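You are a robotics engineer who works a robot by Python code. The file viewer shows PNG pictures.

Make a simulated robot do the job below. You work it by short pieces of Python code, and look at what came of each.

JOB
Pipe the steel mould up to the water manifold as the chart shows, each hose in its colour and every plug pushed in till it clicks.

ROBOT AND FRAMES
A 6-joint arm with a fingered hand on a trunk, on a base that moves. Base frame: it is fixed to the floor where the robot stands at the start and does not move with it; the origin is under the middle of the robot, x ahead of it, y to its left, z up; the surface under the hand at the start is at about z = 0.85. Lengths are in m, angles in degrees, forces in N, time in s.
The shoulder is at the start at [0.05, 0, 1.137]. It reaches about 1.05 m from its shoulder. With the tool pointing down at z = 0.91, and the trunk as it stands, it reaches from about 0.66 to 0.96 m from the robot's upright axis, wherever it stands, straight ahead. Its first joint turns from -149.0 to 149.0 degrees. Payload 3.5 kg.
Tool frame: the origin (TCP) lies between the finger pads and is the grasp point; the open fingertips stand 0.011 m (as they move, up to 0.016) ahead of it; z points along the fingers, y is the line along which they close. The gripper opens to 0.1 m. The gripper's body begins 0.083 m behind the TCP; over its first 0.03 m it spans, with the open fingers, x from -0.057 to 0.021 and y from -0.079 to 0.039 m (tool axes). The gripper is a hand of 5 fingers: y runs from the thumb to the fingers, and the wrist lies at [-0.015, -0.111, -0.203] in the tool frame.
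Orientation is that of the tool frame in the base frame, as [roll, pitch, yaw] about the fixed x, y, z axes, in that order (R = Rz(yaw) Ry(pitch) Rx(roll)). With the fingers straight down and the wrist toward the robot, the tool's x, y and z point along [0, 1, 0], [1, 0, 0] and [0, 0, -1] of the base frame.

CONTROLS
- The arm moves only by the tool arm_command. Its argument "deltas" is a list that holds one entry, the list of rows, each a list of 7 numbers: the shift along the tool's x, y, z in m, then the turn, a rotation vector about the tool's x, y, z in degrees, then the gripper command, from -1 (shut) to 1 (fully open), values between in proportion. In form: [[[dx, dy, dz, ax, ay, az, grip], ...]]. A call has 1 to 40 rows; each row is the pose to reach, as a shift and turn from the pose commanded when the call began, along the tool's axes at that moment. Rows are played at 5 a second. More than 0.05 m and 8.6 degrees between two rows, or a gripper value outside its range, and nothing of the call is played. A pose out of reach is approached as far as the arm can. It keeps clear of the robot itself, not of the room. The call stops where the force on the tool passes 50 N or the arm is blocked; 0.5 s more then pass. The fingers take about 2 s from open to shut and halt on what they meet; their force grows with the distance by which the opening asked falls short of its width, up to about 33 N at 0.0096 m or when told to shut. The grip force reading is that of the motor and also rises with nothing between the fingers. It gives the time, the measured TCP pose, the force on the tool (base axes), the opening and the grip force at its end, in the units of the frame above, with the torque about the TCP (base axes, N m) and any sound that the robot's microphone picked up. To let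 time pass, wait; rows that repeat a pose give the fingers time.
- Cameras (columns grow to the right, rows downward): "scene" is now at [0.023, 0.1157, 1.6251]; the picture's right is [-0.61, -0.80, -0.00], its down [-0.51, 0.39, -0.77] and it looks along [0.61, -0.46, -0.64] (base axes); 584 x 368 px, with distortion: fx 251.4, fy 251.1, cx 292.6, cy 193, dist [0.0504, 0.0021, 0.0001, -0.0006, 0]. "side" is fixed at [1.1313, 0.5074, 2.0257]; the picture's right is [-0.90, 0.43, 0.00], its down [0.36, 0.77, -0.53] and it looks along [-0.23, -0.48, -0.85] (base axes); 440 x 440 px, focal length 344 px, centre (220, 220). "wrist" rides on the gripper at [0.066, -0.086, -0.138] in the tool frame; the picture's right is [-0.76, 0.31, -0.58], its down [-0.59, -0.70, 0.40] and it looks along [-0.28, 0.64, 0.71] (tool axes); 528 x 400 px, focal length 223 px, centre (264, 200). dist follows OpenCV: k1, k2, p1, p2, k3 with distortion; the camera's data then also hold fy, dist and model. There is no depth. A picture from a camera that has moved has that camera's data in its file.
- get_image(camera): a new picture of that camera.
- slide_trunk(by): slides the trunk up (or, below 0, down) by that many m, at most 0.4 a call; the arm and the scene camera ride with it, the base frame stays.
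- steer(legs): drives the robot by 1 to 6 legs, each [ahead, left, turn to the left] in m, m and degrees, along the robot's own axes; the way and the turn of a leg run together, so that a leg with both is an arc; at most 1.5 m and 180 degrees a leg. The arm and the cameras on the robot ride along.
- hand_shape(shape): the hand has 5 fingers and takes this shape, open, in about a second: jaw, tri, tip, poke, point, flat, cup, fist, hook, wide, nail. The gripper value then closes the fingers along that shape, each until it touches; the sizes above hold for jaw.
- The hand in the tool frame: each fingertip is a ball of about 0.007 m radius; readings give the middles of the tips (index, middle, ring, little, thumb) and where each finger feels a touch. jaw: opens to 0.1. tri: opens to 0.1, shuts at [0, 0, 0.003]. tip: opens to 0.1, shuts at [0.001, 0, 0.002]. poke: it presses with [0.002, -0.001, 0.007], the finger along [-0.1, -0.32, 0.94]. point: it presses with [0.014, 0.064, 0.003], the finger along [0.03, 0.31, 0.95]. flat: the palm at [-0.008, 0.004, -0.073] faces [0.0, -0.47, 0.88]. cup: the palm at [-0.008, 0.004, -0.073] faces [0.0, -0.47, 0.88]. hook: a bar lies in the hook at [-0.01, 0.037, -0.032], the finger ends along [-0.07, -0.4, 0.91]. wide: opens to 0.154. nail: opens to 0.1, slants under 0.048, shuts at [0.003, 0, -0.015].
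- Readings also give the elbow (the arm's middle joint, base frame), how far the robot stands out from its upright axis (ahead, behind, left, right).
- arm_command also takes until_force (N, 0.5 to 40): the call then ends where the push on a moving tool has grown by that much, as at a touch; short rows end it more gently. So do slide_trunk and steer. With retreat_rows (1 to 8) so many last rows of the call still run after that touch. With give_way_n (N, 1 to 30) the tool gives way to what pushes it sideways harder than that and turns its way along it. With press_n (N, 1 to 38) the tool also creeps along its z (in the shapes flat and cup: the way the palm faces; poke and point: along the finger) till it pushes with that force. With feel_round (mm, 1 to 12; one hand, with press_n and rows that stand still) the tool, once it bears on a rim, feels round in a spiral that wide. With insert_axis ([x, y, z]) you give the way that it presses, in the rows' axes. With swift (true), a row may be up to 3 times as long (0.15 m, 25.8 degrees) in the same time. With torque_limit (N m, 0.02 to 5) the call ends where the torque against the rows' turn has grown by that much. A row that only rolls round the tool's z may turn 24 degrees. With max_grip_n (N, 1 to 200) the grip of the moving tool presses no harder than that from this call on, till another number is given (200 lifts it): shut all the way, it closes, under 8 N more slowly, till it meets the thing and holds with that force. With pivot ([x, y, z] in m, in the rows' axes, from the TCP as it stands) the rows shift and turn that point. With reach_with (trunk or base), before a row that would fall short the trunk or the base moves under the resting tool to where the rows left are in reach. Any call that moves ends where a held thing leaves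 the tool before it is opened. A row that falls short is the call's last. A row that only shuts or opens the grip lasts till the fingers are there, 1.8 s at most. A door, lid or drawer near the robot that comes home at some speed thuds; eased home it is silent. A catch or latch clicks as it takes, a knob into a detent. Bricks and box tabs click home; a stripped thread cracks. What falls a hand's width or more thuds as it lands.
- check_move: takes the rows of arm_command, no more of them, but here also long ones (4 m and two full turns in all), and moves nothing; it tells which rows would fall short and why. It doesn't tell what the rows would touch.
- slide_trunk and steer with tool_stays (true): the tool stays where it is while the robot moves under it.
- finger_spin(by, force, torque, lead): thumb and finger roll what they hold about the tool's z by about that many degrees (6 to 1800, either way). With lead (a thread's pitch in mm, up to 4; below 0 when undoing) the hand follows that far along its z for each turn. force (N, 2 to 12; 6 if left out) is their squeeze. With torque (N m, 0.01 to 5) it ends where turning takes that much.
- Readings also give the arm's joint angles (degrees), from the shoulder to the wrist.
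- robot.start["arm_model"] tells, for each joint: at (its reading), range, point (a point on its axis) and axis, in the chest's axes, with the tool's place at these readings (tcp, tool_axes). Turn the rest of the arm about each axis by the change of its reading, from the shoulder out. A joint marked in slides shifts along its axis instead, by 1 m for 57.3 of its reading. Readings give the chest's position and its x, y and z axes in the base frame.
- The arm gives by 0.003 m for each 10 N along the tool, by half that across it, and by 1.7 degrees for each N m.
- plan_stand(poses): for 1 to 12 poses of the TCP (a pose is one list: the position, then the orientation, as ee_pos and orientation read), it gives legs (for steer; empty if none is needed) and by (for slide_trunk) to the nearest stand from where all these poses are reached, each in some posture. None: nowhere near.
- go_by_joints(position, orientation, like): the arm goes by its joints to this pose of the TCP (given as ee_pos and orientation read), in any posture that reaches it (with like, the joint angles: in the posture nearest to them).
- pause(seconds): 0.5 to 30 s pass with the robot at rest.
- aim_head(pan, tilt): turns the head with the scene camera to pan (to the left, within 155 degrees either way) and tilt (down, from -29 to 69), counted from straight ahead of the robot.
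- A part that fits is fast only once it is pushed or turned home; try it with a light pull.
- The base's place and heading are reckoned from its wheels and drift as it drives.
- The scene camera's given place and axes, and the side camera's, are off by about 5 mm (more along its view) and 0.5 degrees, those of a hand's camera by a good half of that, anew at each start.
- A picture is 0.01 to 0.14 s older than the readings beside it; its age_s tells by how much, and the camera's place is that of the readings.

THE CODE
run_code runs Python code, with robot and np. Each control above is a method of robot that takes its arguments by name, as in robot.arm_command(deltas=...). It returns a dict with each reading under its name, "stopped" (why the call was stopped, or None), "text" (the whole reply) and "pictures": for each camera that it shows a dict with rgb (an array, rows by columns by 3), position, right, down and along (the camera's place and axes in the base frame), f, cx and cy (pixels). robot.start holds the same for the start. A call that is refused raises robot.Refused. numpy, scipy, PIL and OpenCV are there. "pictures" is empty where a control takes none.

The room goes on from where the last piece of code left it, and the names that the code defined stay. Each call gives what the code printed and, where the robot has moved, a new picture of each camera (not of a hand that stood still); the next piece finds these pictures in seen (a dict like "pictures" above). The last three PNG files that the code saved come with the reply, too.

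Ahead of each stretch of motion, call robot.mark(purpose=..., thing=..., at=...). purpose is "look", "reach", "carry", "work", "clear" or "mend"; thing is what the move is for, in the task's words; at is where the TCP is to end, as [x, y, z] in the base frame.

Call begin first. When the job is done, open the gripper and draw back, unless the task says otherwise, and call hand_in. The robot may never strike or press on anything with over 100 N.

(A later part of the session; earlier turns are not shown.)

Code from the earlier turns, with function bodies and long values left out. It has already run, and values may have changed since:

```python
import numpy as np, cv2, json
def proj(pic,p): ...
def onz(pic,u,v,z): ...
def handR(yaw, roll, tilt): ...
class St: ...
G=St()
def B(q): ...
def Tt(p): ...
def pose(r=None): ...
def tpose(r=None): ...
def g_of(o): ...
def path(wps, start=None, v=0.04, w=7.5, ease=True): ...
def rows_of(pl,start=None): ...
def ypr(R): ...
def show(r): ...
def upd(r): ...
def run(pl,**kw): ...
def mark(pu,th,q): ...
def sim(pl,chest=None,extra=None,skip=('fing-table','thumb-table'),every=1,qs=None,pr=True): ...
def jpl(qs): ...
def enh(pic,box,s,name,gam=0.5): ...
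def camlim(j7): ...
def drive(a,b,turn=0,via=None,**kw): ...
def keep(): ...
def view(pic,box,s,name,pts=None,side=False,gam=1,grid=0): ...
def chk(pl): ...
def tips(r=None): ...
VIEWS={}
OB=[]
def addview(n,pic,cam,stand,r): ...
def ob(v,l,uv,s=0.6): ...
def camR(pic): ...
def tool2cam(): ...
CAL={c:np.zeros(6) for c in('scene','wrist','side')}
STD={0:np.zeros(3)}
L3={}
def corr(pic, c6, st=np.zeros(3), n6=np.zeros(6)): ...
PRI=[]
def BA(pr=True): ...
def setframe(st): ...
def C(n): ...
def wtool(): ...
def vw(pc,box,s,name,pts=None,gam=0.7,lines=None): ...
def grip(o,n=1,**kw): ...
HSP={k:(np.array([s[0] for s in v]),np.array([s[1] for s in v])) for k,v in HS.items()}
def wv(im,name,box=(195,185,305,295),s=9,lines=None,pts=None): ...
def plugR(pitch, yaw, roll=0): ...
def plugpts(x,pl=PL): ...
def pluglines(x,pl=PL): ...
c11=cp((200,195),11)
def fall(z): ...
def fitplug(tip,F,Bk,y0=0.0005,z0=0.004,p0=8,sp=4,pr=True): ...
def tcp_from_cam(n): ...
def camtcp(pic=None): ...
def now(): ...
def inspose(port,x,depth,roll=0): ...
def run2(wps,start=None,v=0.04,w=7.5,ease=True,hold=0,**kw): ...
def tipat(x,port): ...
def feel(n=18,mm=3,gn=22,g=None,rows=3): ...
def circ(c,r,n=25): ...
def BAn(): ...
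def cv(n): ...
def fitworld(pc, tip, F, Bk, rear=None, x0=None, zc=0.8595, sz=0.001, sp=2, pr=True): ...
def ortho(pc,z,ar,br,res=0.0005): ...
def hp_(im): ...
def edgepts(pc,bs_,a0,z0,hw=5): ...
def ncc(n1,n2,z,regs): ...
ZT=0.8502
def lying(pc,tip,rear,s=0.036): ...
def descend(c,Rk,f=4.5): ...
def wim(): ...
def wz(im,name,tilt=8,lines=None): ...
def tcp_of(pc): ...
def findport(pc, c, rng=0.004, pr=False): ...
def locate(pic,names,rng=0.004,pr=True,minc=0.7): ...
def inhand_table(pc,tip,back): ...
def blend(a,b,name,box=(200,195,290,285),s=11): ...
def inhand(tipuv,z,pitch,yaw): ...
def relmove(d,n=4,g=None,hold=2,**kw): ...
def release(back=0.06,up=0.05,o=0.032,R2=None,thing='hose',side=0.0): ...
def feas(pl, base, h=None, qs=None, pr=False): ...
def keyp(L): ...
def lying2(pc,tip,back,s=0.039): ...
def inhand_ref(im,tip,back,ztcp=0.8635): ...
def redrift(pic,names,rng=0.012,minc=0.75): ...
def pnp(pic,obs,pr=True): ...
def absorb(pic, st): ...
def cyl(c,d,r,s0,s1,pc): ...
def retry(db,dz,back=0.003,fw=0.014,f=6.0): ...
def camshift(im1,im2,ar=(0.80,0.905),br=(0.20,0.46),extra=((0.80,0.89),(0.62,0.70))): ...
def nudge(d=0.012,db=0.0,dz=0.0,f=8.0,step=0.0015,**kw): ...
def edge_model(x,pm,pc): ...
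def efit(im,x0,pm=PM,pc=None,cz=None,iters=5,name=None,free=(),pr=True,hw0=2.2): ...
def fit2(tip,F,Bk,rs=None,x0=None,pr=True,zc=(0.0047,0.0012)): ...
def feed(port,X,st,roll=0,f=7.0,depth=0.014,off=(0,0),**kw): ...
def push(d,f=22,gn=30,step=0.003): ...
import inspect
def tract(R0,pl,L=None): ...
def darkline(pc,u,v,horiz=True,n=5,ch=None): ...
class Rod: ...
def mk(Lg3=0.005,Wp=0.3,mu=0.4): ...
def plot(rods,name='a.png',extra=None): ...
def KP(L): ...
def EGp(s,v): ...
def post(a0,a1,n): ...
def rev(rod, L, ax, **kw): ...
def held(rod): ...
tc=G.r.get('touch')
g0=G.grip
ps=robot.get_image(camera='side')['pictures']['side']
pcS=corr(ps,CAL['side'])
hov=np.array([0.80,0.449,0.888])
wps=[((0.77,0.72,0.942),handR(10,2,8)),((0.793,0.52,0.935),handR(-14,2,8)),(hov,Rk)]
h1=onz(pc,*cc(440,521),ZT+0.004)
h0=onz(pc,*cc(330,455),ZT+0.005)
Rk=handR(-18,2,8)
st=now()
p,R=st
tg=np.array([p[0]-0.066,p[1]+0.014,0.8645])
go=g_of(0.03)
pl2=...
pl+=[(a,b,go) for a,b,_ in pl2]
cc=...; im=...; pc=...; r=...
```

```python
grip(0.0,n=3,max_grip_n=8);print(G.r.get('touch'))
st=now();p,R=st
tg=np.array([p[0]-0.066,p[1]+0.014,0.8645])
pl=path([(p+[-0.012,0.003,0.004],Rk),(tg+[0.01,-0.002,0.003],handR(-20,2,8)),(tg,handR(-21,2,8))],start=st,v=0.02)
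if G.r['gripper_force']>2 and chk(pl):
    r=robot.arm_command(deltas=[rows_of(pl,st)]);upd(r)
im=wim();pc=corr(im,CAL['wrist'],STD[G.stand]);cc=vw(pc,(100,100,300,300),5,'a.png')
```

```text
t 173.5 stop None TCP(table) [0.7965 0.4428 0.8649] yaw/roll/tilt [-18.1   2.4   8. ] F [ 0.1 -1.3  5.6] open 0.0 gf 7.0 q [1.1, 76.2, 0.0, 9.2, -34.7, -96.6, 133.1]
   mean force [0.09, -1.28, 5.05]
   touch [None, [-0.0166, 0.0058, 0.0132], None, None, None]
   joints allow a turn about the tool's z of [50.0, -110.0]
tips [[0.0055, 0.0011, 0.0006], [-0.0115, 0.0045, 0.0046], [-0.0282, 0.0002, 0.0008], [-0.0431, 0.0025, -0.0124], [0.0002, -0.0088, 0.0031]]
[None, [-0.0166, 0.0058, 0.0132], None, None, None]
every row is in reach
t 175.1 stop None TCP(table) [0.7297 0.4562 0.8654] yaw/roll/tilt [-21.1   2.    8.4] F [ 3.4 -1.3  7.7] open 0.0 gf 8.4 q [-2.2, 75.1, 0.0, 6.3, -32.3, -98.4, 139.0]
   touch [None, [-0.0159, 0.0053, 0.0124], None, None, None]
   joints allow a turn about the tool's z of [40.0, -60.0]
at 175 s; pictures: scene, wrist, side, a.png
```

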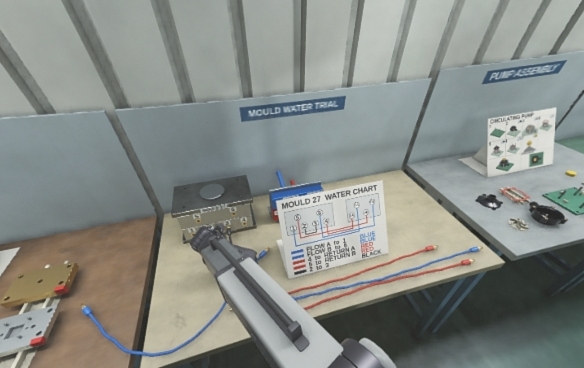

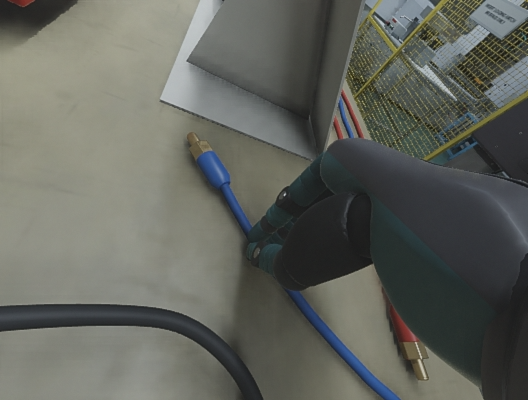

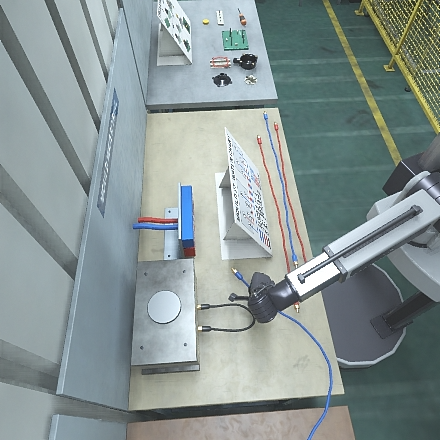

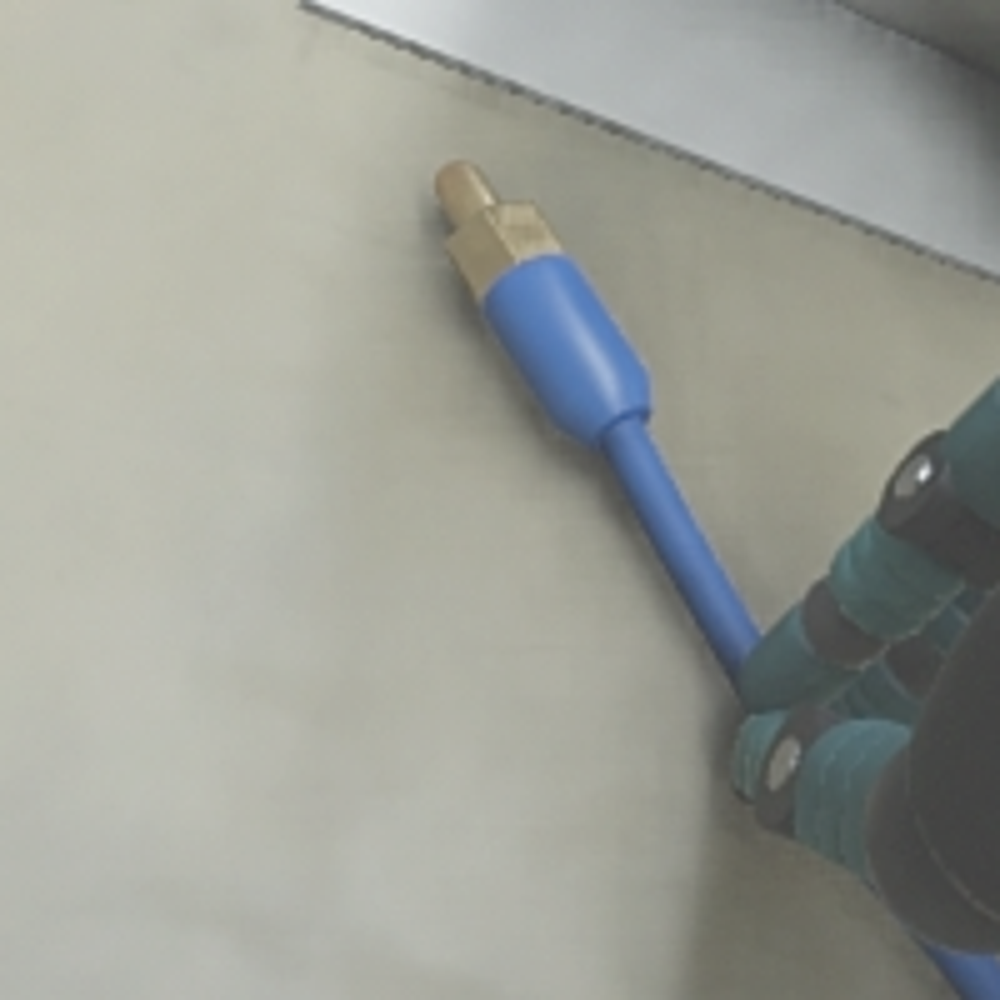

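```python
cR,ywR=lying2(pc,cc(455,178),cc(525,290),s=0.038)
st=now();p,R=st;go=g_of(0.03);hov=np.array([cR[0],cR[1],0.889]);Rk=handR(max(ywR,-45),2,8)
pl=[(p+[0,0,0.002],R,go)]*3
pl2=path([(p+[0.006,-0.005,0.02],R),(hov,Rk)],start=pl[-1][:2],v=0.025,w=6);pl+=[(a,b,go) for a,b,_ in pl2]
sim(pl,every=3)
if chk(pl):
    mark('reach','blue hose 1, right plug',[cR[0],cR[1],0.8635])
    r=robot.arm_command(deltas=[rows_of(pl,st)]);G.grip=go;upd(r)
    im=wim();pc=corr(im,CAL['wrist'],STD[G.stand]);cc=vw(pc,(130,130,330,330),5,'a.png')
```

```text
tip [0.7959 0.3663 0.8592] len 0.0252 yaw -53.6 grip [0.7735 0.3966 0.8592]
0 [0.73  0.455 0.866] [ -2.  75.   6. -32. -98. 139.] 0.0 [('palm-table', 0.0659), ('fing-chart', 0.0913)]
3 [0.733 0.453 0.879] [ -2.  77.   6. -33. -99. 138.] 0.0 [('palm-table', 0.0782), ('fing-chart', 0.0876)]
6 [0.755 0.426 0.888] [   3.   78.    8.  -29. -105.  144.] 0.0 [('cam-mould', 0.059), ('fing-chart', 0.0729)]
9 [0.773 0.397 0.889] [   7.   79.   10.  -26. -109.  150.] 0.0 [('cam-mould', 0.0329), ('palm-chart', 0.0634)]
worst [('cam-mould', 0.0329), ('palm-chart', 0.0634), ('fing-chart', 0.064), ('palm-table', 0.0659), ('wrist-mould', 0.0739)]
every row is in reach
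t 177.9 stop None TCP(table) [0.7741 0.3981 0.8878] yaw/roll/tilt [-45.    2.1   7.9] F [-0.3 -0.   0.9] open 0.0293 gf 0.1 q [7.0, 78.5, 0.0, 9.8, -26.2, -108.8, 149.9]
   joints allow a turn about the tool's z of [20.0, -100.0]
at 178 s; pictures: scene, wrist, side, a.png
```

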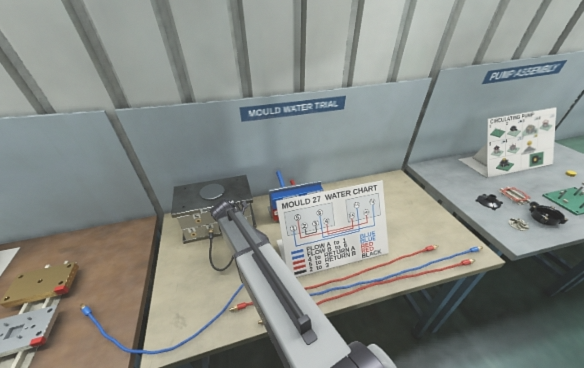

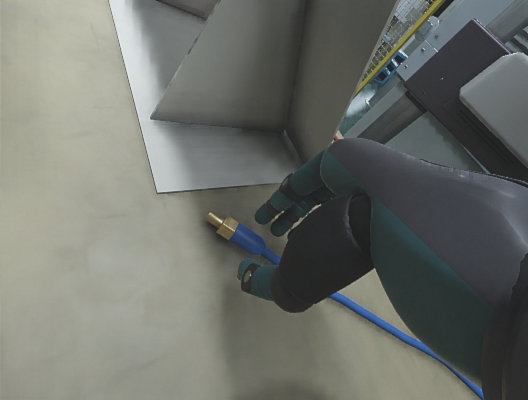

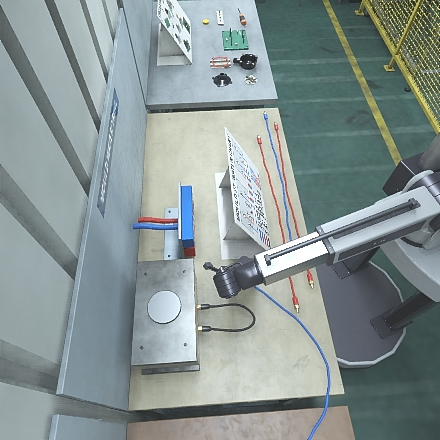

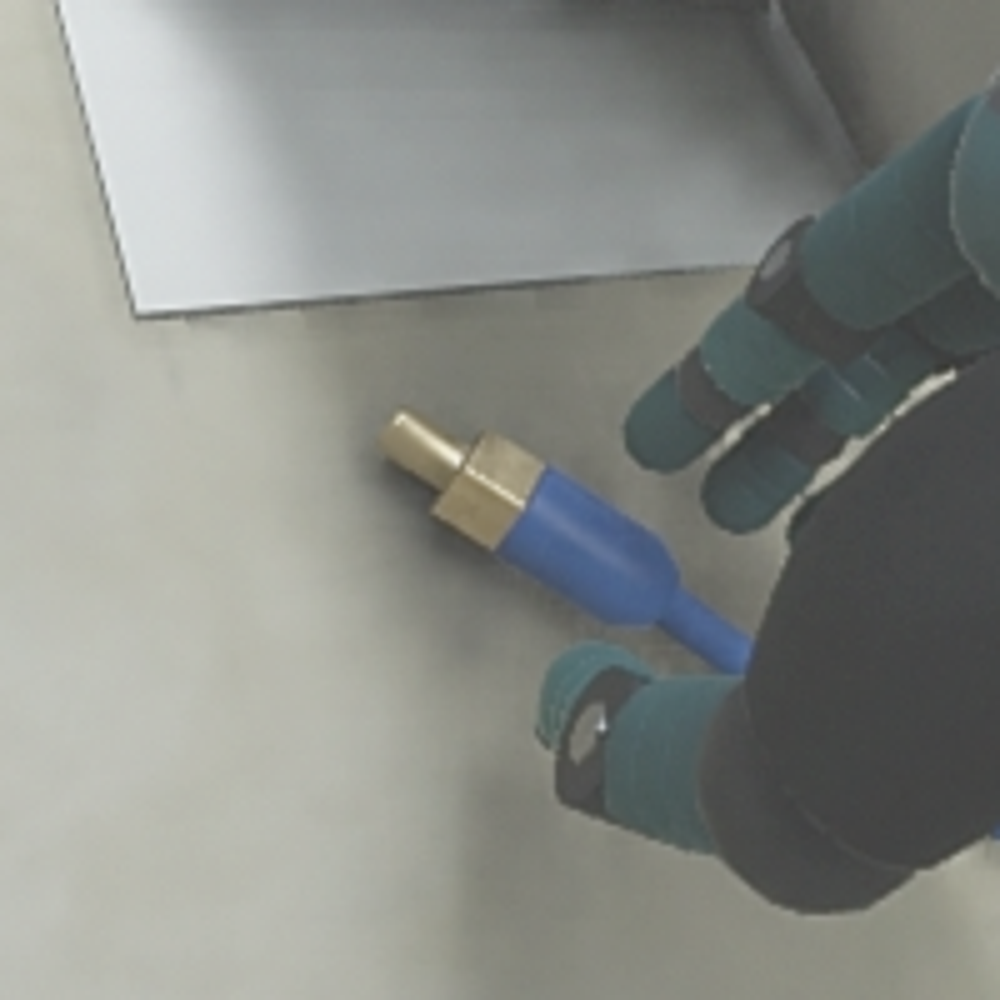

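```python
cR,ywR=lying2(pc,cc(392,428),cc(522,510),s=0.038)
S0=(np.array([cR[0],cR[1],0.8635]),handR(ywR+1,2,8))
wpsB=KP([((cR[0]+0.018,cR[1]-0.004,0.90),(-45,2,13)),((0.84,0.365,0.965),(-38,0,20)),((0.868,0.28,0.99),(-35,0,20)),((0.868,0.18,0.988),(-25,0,16)),((0.868,0.13,0.972),(0,0,7))])
pl=path(wpsB,start=S0);print(len(pl));sim(pl,every=1)
print({k:(v[0].round(3).tolist(),v[1].round(3).tolist()) for k,v in HSP.items() if k in('wrist','palm')})
```

```text
tip [0.7959 0.3576 0.8592] len 0.0261 yaw -46.7 grip [0.7697 0.3853 0.8592]
14
0 [0.777 0.384 0.88 ] [   8.   78.   10.  -28. -107.  151.] 0.0 [('cam-mould', 0.0307), ('palm-chart', 0.0602)]
1 [0.796 0.38  0.912] [   7.   80.   10.  -31. -107.  150.] 0.0 [('cam-mould', 0.0447), ('palm-chart', 0.0573)]
2 [0.82  0.374 0.944] [   8.   83.   10.  -35. -105.  147.] 0.0 [('palm-chart', 0.0571), ('fing-chart', 0.0601)]
3 [0.841 0.364 0.966] [   8.   85.   10.  -37. -103.  145.] 0.0 [('thumb-mould', 0.047), ('palm-chart', 0.0548)]
4 [0.856 0.338 0.98 ] [  11.   86.   10.  -38. -102.  141.] 0.0 [('thumb-mould', 0.0363), ('palm-chart', 0.0419)]
5 [0.866 0.298 0.989] [  14.   87.   10.  -39. -100.  137.] 0.0 [('thumb-manif', 0.0294), ('palm-chart', 0.0361)]
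6 [0.868 0.261 0.99 ] [ 18.  87.  10. -40. -96. 132.] 0.0 [('fing-gusset', 0.0176), ('thumb-manif', 0.0251)]
7 [0.868 0.219 0.989] [ 21.  87.  10. -40. -92. 125.] 0.0 [('palm-gusset', 0.0221), ('thumb-manif', 0.0267)]
8 [0.868 0.185 0.988] [ 25.  87.   9. -40. -89. 119.] 0.0 [('arm-chart', 0.0231), ('thumb-manif', 0.0283)]
9 [0.868 0.165 0.987] [ 27.  87.   9. -40. -86. 112.] 0.0 [('arm-chart', 0.0229), ('wrist-chart', 0.0274)]
10 [0.868 0.148 0.983] [ 29.  87.   9. -39. -82. 104.] 0.0 [('arm-chart', 0.0218), ('wrist-chart', 0.0241)]
11 [0.868 0.135 0.978] [ 31.  87.   9. -38. -78.  96.] 0.0 [('arm-chart', 0.0189), ('wrist-chart', 0.0206)]
12 [0.868 0.131 0.974] [ 31.  87.   9. -37. -76.  90.] 0.0 [('arm-chart', 0.0165), ('wrist-chart', 0.0184)]
13 [0.868 0.13  0.972] [ 32.  87.   9. -36. -75.  88.] 0.0 [('arm-chart', 0.0154), ('wrist-chart', 0.0176)]
worst [('arm-chart', 0.0154), ('wrist-chart', 0.0176), ('fing-gusset', 0.0176), ('palm-gusset', 0.0221), ('thumb-manif', 0.0251)]
{'wrist': ([[-0.015, -0.111, -0.203], [-0.015, -0.111, -0.203], [-0.015, -0.098, -0.186], [-0.015, -0.085, -0.169], [-0.015, -0.073, -0.152], [-0.015, -0.06, -0.135]], [0.04, 0.03, 0.03, 0.03, 0.03, 0.03]), 'palm': ([[0.0, -0.055, -0.125], [0.002, -0.036, -0.112], [0.003, -0.018, -0.098], [0.005, 0.001, -0.085], [0.006, 0.02, -0.072], [-0.011, -0.055, -0.125], [-0.011, -0.036, -0.112], [-0.01, -0.018, -0.098], [-0.01, 0.001, -0.085], [-0.01, 0.02, -0.072], [-0.022, -0.055, -0.125], [-0.023, -0.036, -0.112], [-0.024, -0.018, -0.098], [-0.025, 0.001, -0.085], [-0.026, 0.02, -0.072], [-0.033, -0.055, -0.125], [-0.036, -0.036, -0.112], [-0.038, -0.018, -0.098], [-0.04, 0.001, -0.085], [-0.042, 0.02, -0.072]], [0.016, 0.016, 0.016, 0.016, 0.016, 0.016, 0.016, 0.016, 0.016, 0.016, 0.016, 0.016, 0.016,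 0.016, 0.016, 0.016, 0.016, 0.016, 0.016, 0.016])}
at 178 s; pictures: none, as the robot has not moved
```

```python
descend(cR,handR(ywR,2,8))
grip(0.004,n=2,max_grip_n=16);print(G.r.get('touch'))
if G.r['gripper_force']<8: grip(0.004,n=2,max_grip_n=16);print(G.r.get('touch'))
rs=[G.r];im0=wim();wz(im0,'a.png')
```

```text
worst [('cam-mould', 0.0306), ('wrist-mould', 0.0626), ('palm-chart', 0.0628), ('palm-table', 0.0629), ('fing-chart', 0.0648)]
t 180.0 stop stopped in row 7: the force on the tool changed by as much as was asked; the commanded pose now lies on the row's line, as far along as the tool got TCP(table) [0.7691 0.3874 0.8637] yaw/roll/tilt [-46.6   2.2   7.7] F [ 0.4 -0.5  2.1] open 0.0294 gf 0.0 q [8.1, 76.4, 0.0, 10.0, -25.4, -107.4, 151.2]
   touch [None, None, None, None, [-0.0063, -0.0241, 0.0114]]
   joints allow a turn about the tool's z of [20.0, -100.0]
   stopped in row 7 the force on the tool changed by as much as was asked; the commanded pose now lies on the row's line, as far along as the tool got
t 181.1 stop None TCP(table) [0.769  0.3874 0.8639] yaw/roll/tilt [-46.6   2.3   7.7] F [0.1 0.7 0.2] open 0.0153 gf 15.9 q [8.1, 76.4, 0.0, 10.0, -25.5, -107.5, 151.2]
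   mean force [0.02, 0.06, 0.48]
   touch [[0.0065, 0.0075, 0.005], [-0.011, 0.0087, 0.0052], None, None, [-0.0003, -0.0098, 0.0041]]
   joints allow a turn about the tool's z of [20.0, -100.0]
tips [[0.0059, 0.0131, 0.0031], [-0.0116, 0.0125, 0.0042], [-0.0268, 0.0102, 0.0004], [-0.0431, 0.0152, -0.0117], [0.0019, -0.0161, 0.0017]]
[[0.0065, 0.0075, 0.005], [-0.011, 0.0087, 0.0052], None, None, [-0.0003, -0.0098, 0.0041]]
at 181 s; pictures: scene, wrist, side, a.png
```

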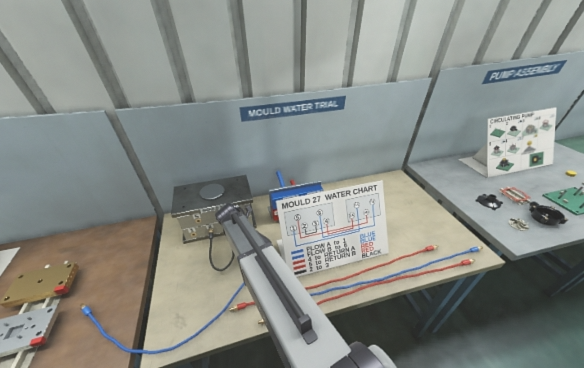

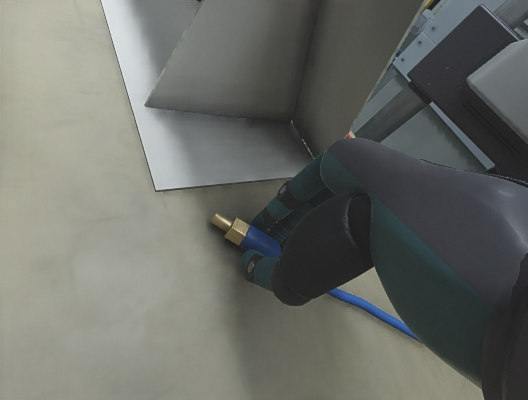

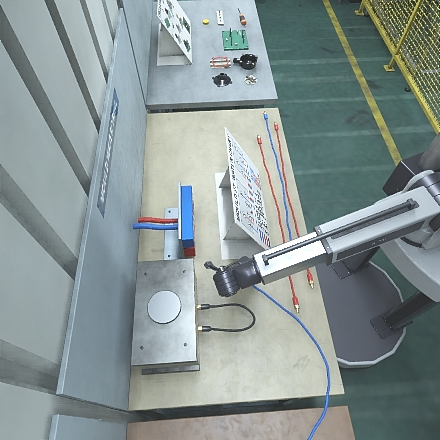

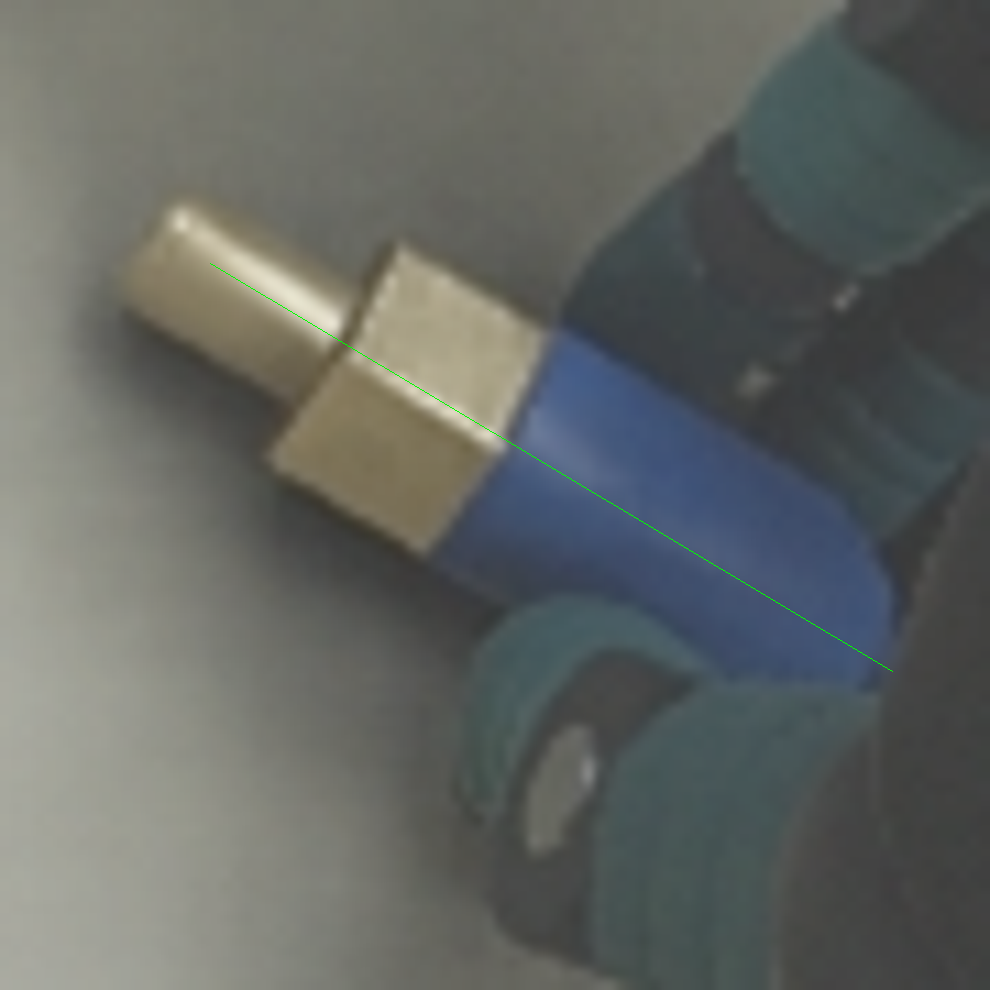

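```python
T_=lambda L:[np.array(c11(*u)) for u in L]
xr=inhand_ref(im0,c11(152,245),c11(490,445))
xf=fit2(np.array(c11(152,245)),T_([(402,245),(352,348),(272,460)]),T_([(548,335),(502,447),(428,553)]),rs)
st=now();p,R=st
wpsB=KP([((p[0]+0.018,p[1]-0.004,0.90),(-45,2,13)),((0.84,0.365,0.965),(-38,0,20)),((0.868,0.28,0.99),(-35,0,20)),((0.87,0.185,0.994),(-22,0,18)),((0.87,0.132,0.993),(0,0,15))])
pl=path(wpsB,start=st,v=0.042);sim(pl,every=3);ok=chk(pl)
```

```text
in hand [ 0.039  -0.0011  0.0095  7.586  -0.4492  0.    ]
tip [0.0389 0.     0.0115] pitch,yaw,roll [8.1 0.8 5.5] centre [-0.0005  0.006 ] cost 4.9 sig [0.001  1.4519 0.8831]
0 [0.777 0.385 0.881] [   8.   78.   10.  -28. -107.  151.] 0.0 [('cam-mould', 0.0305), ('palm-chart', 0.0608)]
3 [0.842 0.363 0.967] [   8.   85.   10.  -37. -103.  145.] 0.0 [('thumb-mould', 0.0453), ('palm-chart', 0.0542)]
6 [0.869 0.252 0.992] [ 18.  87.  10. -40. -95. 130.] 0.0 [('fing-gusset', 0.017), ('thumb-manif', 0.0258)]
9 [0.87  0.159 0.994] [ 28.  88.   8. -40. -79. 108.] 0.0 [('wrist-chart', 0.0157), ('palm-chart', 0.0185)]
12 [0.87  0.132 0.993] [ 32.  88.   7. -36. -70.  92.] 0.0 [('wrist-chart', 0.0026), ('palm-chart', 0.0076)]
worst [('wrist-chart', 0.0026), ('palm-chart', 0.0076), ('fing-gusset', 0.017), ('thumb-manif', 0.0258), ('arm-chart', 0.026)]
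every row is in reach
at 181 s; pictures: scene, wrist, side
```

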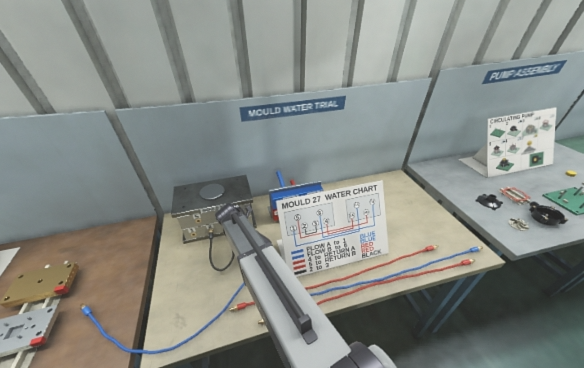

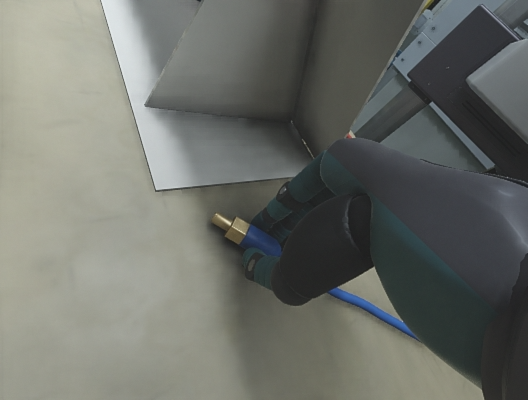

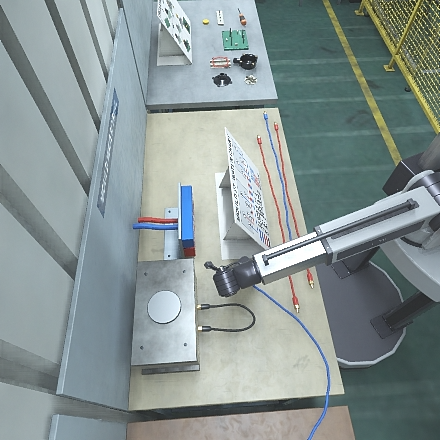

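```python
def fakecam(p,R):
    w=wtool();o=dict(w);o.update(position=p+R@w['position'],right=R@w['right'],down=R@w['down'],along=R@w['along']);return o
wpsB=KP([((p[0]+0.018,p[1]-0.004,0.90),(-42,2,13)),((0.825,0.365,0.958),(-25,0,18)),((0.845,0.325,0.98),(-8,0,18))])
pl=path(wpsB,start=st,v=0.042,w=7.8);sim(pl,every=1);ok=chk(pl)
fc=fakecam(*wpsB[-1]);print(fc['position'],{k:proj(fc,L3[k]).round(0) for k in('FA','FB','RA','RB','p4','p6')})
if ok:
    mark('carry','blue hose 1, right plug to FLOW B',[0.9,0.128,0.968])
    run2(wpsB,start=st,v=0.042,w=7.8);rs=[G.r];print(G.r.get('touch'))
    im1=wim();wz(im1,'a.png');pc=corr(im1,CAL['wrist'],STD[G.stand]);addview('W14',im1,'wrist',G.stand,G.r)
    cc=vw(pc,(60,20,300,260),4,'b.png',pts={k:L3[k] for k in('FA','FB','RA','RB')})
```

```text
0 [0.777 0.386 0.88 ] [   8.   78.   10.  -28. -107.  150.] 0.0 [('cam-mould', 0.0308), ('palm-chart', 0.061)]
1 [0.792 0.382 0.908] [   7.   80.    9.  -32. -105.  147.] 0.0 [('cam-mould', 0.0456), ('palm-chart', 0.0568)]
2 [0.807 0.376 0.932] [   7.   82.    9.  -35. -102.  142.] 0.0 [('palm-chart', 0.0512), ('fing-chart', 0.0516)]
3 [0.82  0.369 0.952] [  7.  84.   8. -38. -98. 137.] 0.0 [('palm-chart', 0.043), ('fing-chart', 0.0443)]
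4 [0.83  0.359 0.964] [  8.  85.   7. -40. -94. 131.] 0.0 [('palm-chart', 0.0306), ('fing-chart', 0.0338)]
5 [0.838 0.345 0.974] [ 10.  85.   7. -40. -89. 124.] 0.0 [('palm-chart', 0.0195), ('fing-chart', 0.0246)]
6 [0.843 0.332 0.979] [ 12.  86.   6. -41. -85. 119.] 0.0 [('palm-chart', 0.0168), ('fing-chart', 0.0258)]
7 [0.845 0.325 0.98 ] [ 12.  86.   6. -41. -83. 117.] 0.0 [('palm-chart', 0.0146), ('fing-chart', 0.0273)]
worst [('palm-chart', 0.0146), ('fing-chart', 0.0246), ('cam-mould', 0.0308), ('wrist-chart', 0.0361), ('fing-gusset', 0.0387)]
every row is in reach
[0.8769 0.4064 1.1259] {'FA': array([199., 146.]), 'FB': array([230.,  96.]), 'RA': array([179., 215.]), 'RB': array([210., 158.]), 'p4': array([ 73., 420.]), 'p6': array([-85., 621.])}
t 183.3 stop None TCP(table) [0.8439 0.3269 0.9812] yaw/roll/tilt [-7.9 -0.1 18.4] F [-0.2 -0.7  0.6] open 0.0126 gf 15.5 q [12.1, 85.7, 0.0, 5.9, -40.8, -83.1, 117.4]
   touch [[0.0063, 0.0082, 0.0042], [-0.0107, 0.0079, 0.0031], None, None, [0.0009, -0.0081, 0.0033]]
   joints allow a turn about the tool's z of [70.0, -60.0]
[[0.0063, 0.0082, 0.0042], [-0.0107, 0.0079, 0.0031], None, None, [0.0009, -0.0081, 0.0033]]
at 183 s; pictures: scene, wrist, side, a.png, b.png
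```

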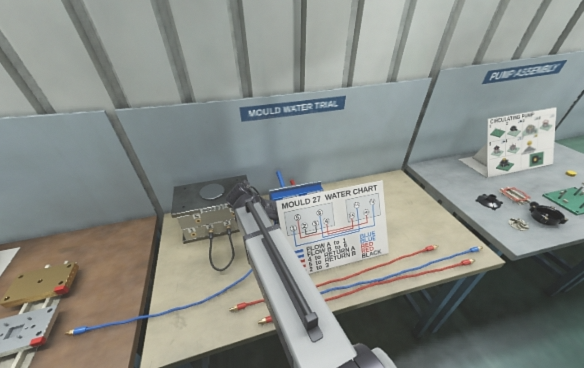

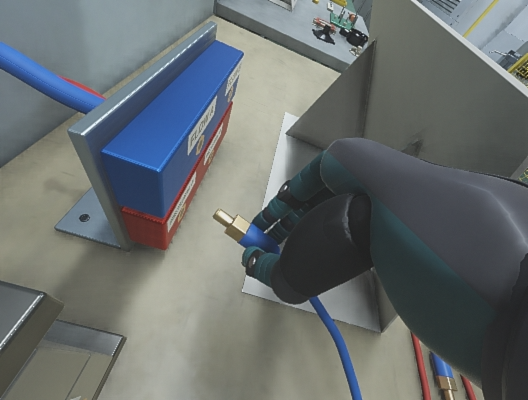

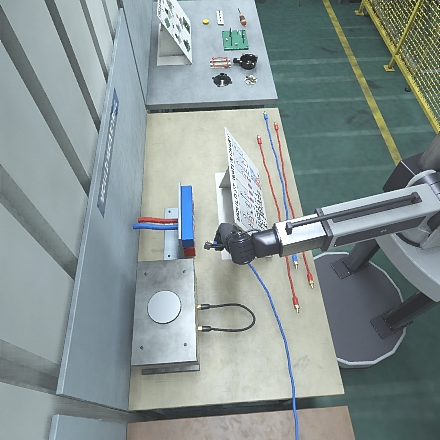

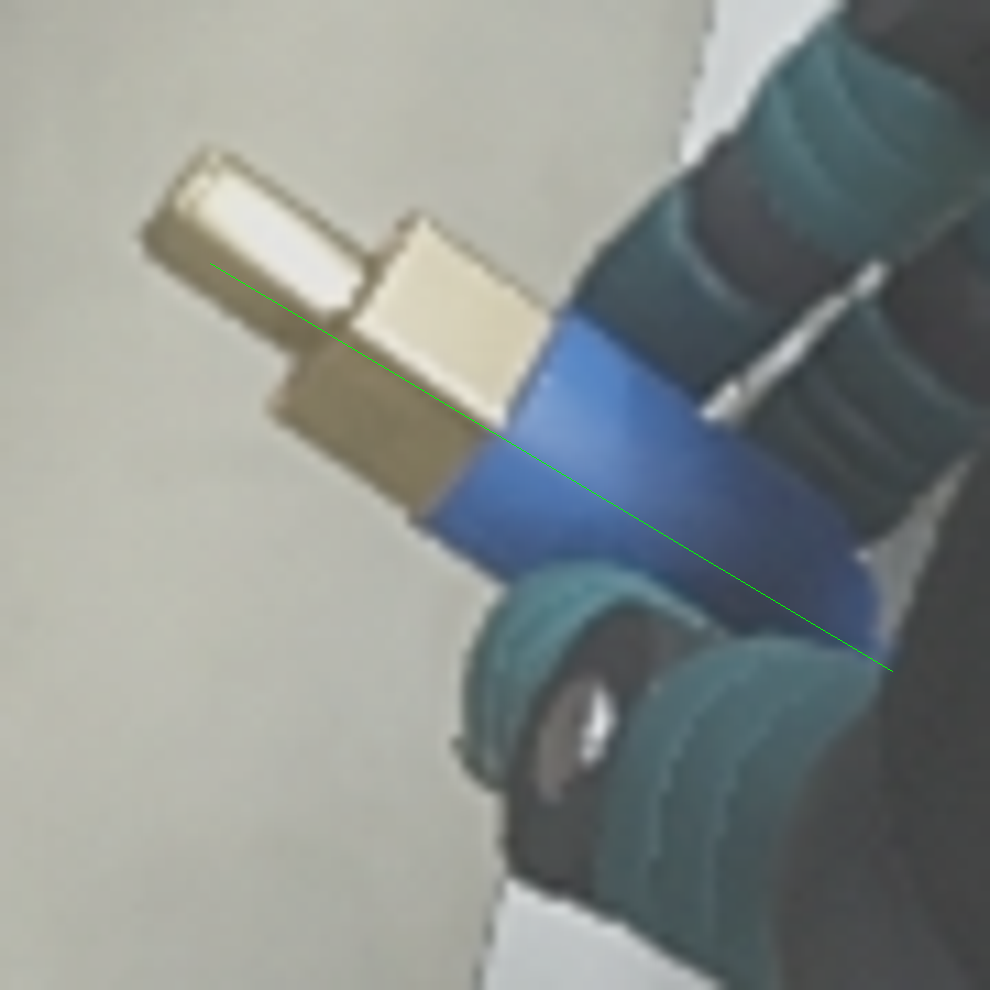

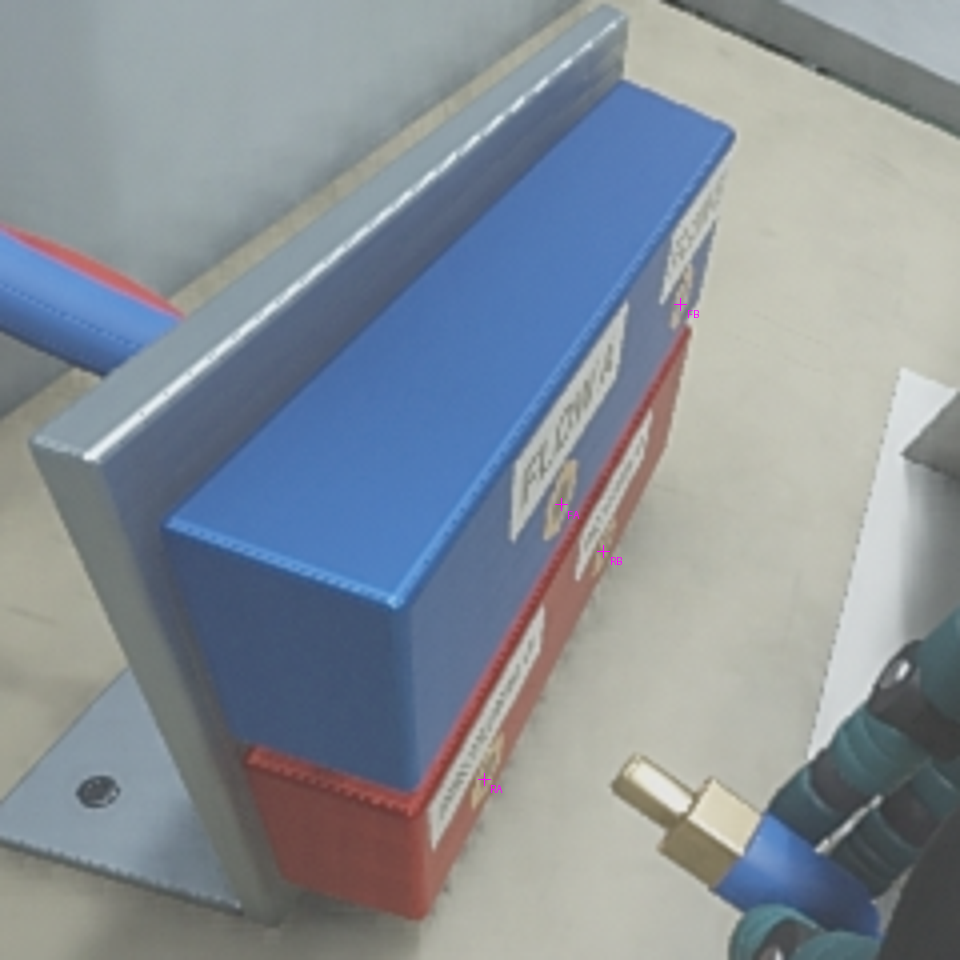

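```python
print({k:np.round(v,4).tolist() for k,v in L3.items()})
import collections
dd=collections.defaultdict(list)
for o in OB: dd[o[1]].append(o[0])
print(dict(dd));print(list(VIEWS))
for k in('FA','FB','RA','RB'): print(k,proj(pc,L3[k]).round(2),findport(pc,L3[k],0.005,True))
ca=vw(pc,(190,50,260,120),13,'a.png',gam=0.8)
cb=vw(pc,(150,115,230,255),7,'b.png',gam=0.8)
```

```text
{'FA': [0.9247, 0.2374, 0.9642], 'FB': [0.9249, 0.128, 0.9642], 'b1L': [0.8848, 0.7806, 0.8594], 'b1R': [0.8867, -0.0674, 0.8595], 'b2L': [0.5571, 0.3841, 0.8594], 'b2R': [0.5578, -0.4634, 0.8593], 'bf': [1.1217, -0.2061, 0.859], 'bfs': [1.0951, -0.2056, 0.8598], 'bn': [0.6715, -0.2057, 0.8596], 'cBL': [0.6381, 0.3265, 0.8519], 'cBR': [0.6376, -0.0918, 0.8544], 'cTL': [0.7867, 0.3271, 1.1157], 'cTR': [0.7879, -0.0919, 1.1153], 'cbR': [0.8284, -0.0913, 0.8521], 'mBL': [1.103, 0.7077, 1.0228], 'mBR': [1.1043, 0.3972, 1.0228], 'mFL': [0.9246, 0.7061, 1.0228], 'mFR': [0.9273, 0.3969, 1.0228], 'p1': [0.9238, 0.6575, 0.8953], 'p2': [0.9233, 0.5876, 0.8955], 'p3': [0.9237, 0.5169, 0.8953], 'p4': [0.9239, 0.4465, 0.8954], 'p5': [0.9238, 0.6227, 0.9658], 'p6': [0.9239, 0.4815, 0.9658], 'pTL': [0.9685, 0.3201, 1.0186], 'pTR': [0.9692, 0.0841, 1.0186], 'r1L': [0.5806, 0.5454, 0.8593], 'r1R': [0.6111, -0.301, 0.8595], 'r2L': [0.5139, 0.4627, 0.8594], 'r2R': [0.5176, -0.3852, 0.8595], 'tBR': [1.1452, -0.4966, 0.8506], 'RB': [0.9249, 0.1787, 0.8951], 'RA': [0.9249, 0.2798, 0.8951], 'h1': [0.9078, 0.4975, 0.8766], 'h2': [0.9115, 0.5062, 0.8739], 'h3': [0.8974, 0.5003, 0.8749], 'h4': [0.9007, 0.5098, 0.8733], 'h5': [0.9123, 0.5089, 0.8662], 'hr': [0.8704, 0.5155, 0.8684], 'ht': [0.9214, 0.4974, 0.8709], 'l3a': [0.9233, 0.53, 0.9324], 'l3b': [0.9234, 0.5298, 0.91], 'l3c': [0.9233, 0.5036, 0.9101], 'l3d': [0.9236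, 0.5032, 0.9319]}
{'r1L': ['S0', 'D0'], 'r2L': ['S0', 'D0'], 'b2L': ['S0', 'D0', 'S6'], 'b1L': ['S0', 'D0', 'W6', 'S6'], 'r1R': ['S0', 'D0', 'W0', 'S1'], 'bn': ['S0', 'D0', 'W0', 'S1'], 'cTL': ['S0', 'D0', 'S1', 'W6', 'S6'], 'cTR': ['S0', 'D0', 'W0', 'S1', 'W6', 'S6'], 'cBL': ['S0', 'D0', 'S1', 'S6'], 'cBR': ['S0', 'W0', 'S1', 'W5', 'S6'], 'mFL': ['S0', 'D0', 'W6', 'S6'], 'mFR': ['S0', 'D0', 'W6', 'S6'], 'mBL': ['S0', 'D0', 'W6', 'S6'], 'mBR': ['S0', 'D0', 'S1', 'W6', 'S6'], 'pTR': ['S0', 'D0', 'W0', 'S1', 'W5', 'W6', 'S6'], 'pTL': ['S0', 'D0', 'S1', 'W6', 'S6'], 'p1': ['S0', 'W6', 'S6'], 'p2': ['S0', 'W6', 'S6', 'W7', 'W9', 'W10', 'W11', 'W12'], 'p3': ['S0', 'S1', 'S6', 'W7', 'W9', 'W10', 'W11', 'W8'], 'p4': ['S0', 'W6', 'S6', 'W7', 'W9', 'W10', 'W11', 'W8', 'W12'], 'p5': ['S0', 'W6', 'S6'], 'p6': ['S0', 'S1', 'W6', 'S6', 'W9', 'W10', 'W12'], 'tBR': ['S0', 'D0', 'S1', 'W1', 'W2', 'W5', 'W6'], 'b2R': ['D0', 'W0', 'S1'], 'r2R': ['D0', 'W0', 'S1'], 'b1R': ['D0', 'W0'], 'bf': ['D0', 'W0', 'W1', 'W2', 'W3'], 'cbR': ['D0', 'W0', 'S1'], 'FA': ['W0', 'W5', 'W12'], 'FB': ['W0', 'W5', 'W12'], 'bfs': ['W0', 'W1', 'W2', 'W3'], 'RB': ['W5', 'W12'], 'RA': ['W6', 'W12'], 'h1': ['W10', 'W11'], 'h2': ['W10', 'W11'], 'h3': ['W10', 'W11'], 'h4': ['W10', 'W11'], 'h5': ['W10', 'W11'], 'ht': ['W10', 'W11'], 'hr': ['W10', 'W11'], 'l3a': ['W10', 'W11', 'W7', 'W8', 'W9'], 'l3b': ['W10', 'W11', 'W7', 'W8', 'W9'], 'l3c': ['W10', 'W11', 'W7', 'W8', 'W9'], 'l3d': ['W7', 'W11', 'W8', 'W9']}
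['S0', 'W0', 'D0', 'S1', 'W1', 'W2', 'W3', 'W4', 'W5', 'S5', 'W6', 'S6', 'W7', 'W8', 'W9', 'W10', 'W11', 'W12', 'W13', 'W14']
port [0.925 0.237 0.964] shift [-0.74 -3.31] ncc 0.28
FA [199.77 145.7 ] (array([199.0315, 142.3854]), np.float64(0.2813607336762492))
port [0.925 0.128 0.964] shift [ 0.62 -9.2 ] ncc 0.43
FB [229.69  95.62] (array([230.3117,  86.4247]), np.float64(0.43369015646179115))
port [0.925 0.28  0.895] shift [-5.55 11.31] ncc 0.64
RA [180.55 214.29] (array([174.9995, 225.5982]), np.float64(0.6356192417512478))
port [0.925 0.179 0.895] shift [  6.   -10.71] ncc 0.69
RB [210.38 157.33] (array([216.3869, 146.6206]), np.float64(0.6867377908399018))
at 183 s; pictures: a.png, b.png
```

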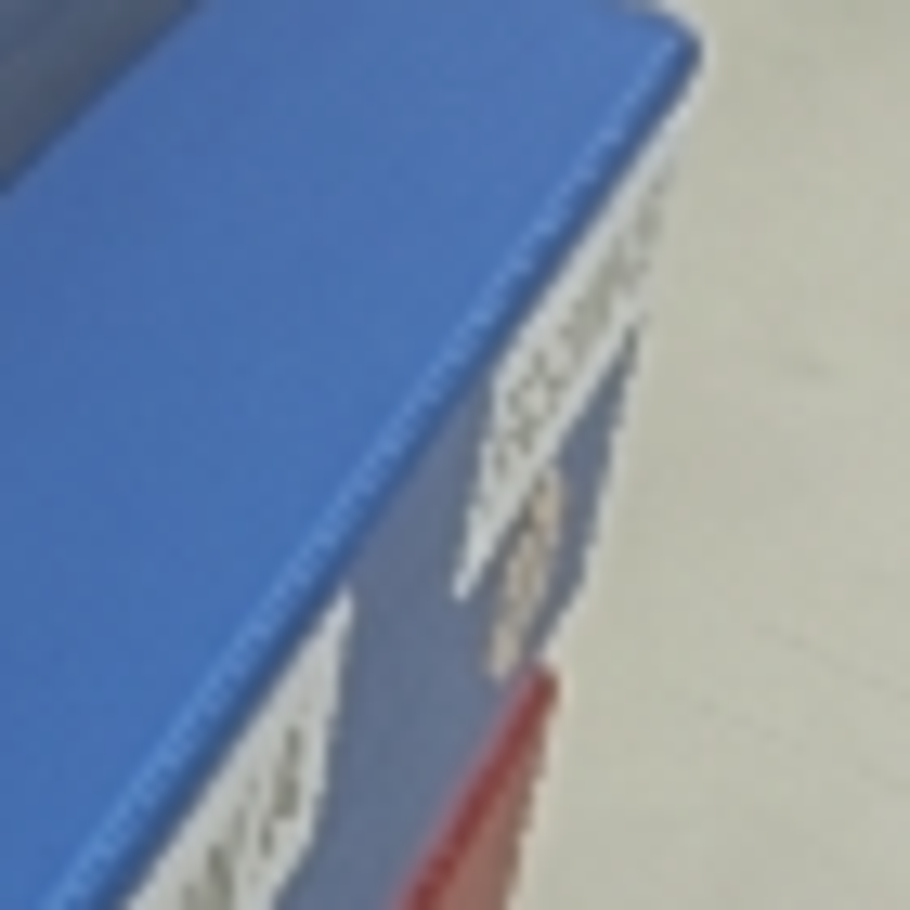

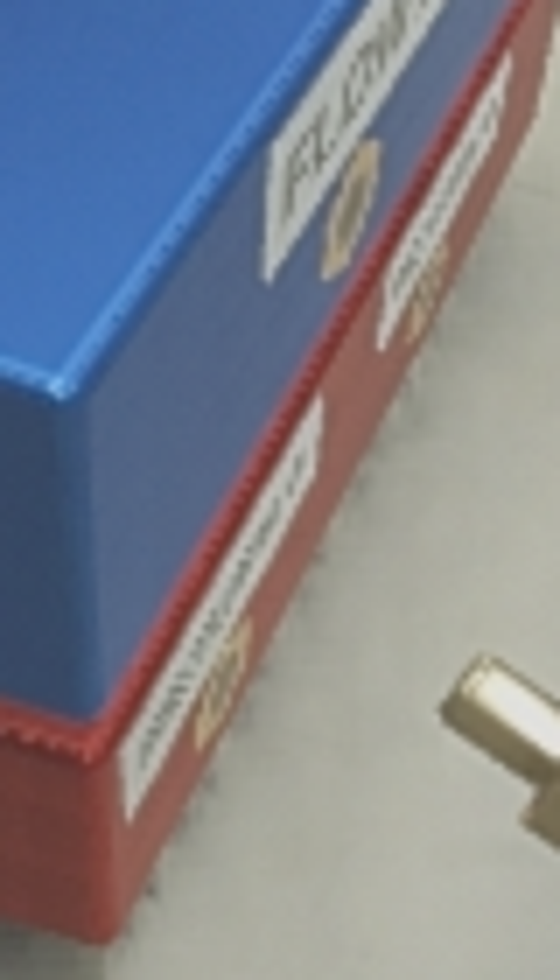

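```python
U={'FB':ca(526,570),'FA':cb(351,209),'RA':cb(223,683),'RB':cb(427,295)}
for k,u in U.items(): print(k,np.round(u,2),onz(pc,*u,0.9655 if k[0]=='F' else 0.8953).round(4))
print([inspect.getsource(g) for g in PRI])
for o in OB:
    if o[1] in U: print(o)
cc=vw(pc,(0,270,140,400),7,'a.png',gam=0.7,pts={'mFR':L3['mFR'],'base':(0.924,0.396,0.862)})
cd=vw(pc,(60,15,260,255),4,'b.png',gam=0.7,pts={'pTL':L3['pTL'],'pTR':L3['pTR']})
ce=vw(pc,(230,0,430,340),3,'c.png',gam=0.7,pts={k:L3[k] for k in('cTR','cbR','cBL')})
```

```text
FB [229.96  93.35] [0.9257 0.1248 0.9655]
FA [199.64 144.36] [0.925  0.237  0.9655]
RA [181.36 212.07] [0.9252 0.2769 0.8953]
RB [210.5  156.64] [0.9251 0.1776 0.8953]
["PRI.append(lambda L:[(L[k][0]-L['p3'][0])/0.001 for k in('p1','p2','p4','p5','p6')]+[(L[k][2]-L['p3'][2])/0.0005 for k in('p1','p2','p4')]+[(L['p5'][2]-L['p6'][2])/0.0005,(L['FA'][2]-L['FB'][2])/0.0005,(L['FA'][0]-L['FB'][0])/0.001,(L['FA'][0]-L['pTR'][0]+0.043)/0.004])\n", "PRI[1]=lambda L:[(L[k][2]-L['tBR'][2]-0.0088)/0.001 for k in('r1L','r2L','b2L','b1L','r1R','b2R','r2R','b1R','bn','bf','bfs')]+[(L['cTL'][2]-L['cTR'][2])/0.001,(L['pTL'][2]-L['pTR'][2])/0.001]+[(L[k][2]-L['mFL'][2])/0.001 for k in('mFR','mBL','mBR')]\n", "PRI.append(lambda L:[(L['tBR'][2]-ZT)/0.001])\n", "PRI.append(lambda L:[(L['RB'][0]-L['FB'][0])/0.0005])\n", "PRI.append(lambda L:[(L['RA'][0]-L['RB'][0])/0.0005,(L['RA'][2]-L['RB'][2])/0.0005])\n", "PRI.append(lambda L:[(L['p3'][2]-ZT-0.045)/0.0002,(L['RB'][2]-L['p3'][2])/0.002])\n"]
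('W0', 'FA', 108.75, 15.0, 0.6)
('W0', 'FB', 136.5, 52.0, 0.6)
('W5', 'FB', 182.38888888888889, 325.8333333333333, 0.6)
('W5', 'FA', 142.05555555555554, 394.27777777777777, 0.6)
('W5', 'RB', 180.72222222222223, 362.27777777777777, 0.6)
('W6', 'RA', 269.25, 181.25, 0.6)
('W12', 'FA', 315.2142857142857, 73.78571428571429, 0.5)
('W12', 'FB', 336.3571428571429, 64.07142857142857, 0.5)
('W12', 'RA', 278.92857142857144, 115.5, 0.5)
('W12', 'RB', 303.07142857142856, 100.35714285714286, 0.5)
at 183 s; pictures: a.png, b.png, c.png
```

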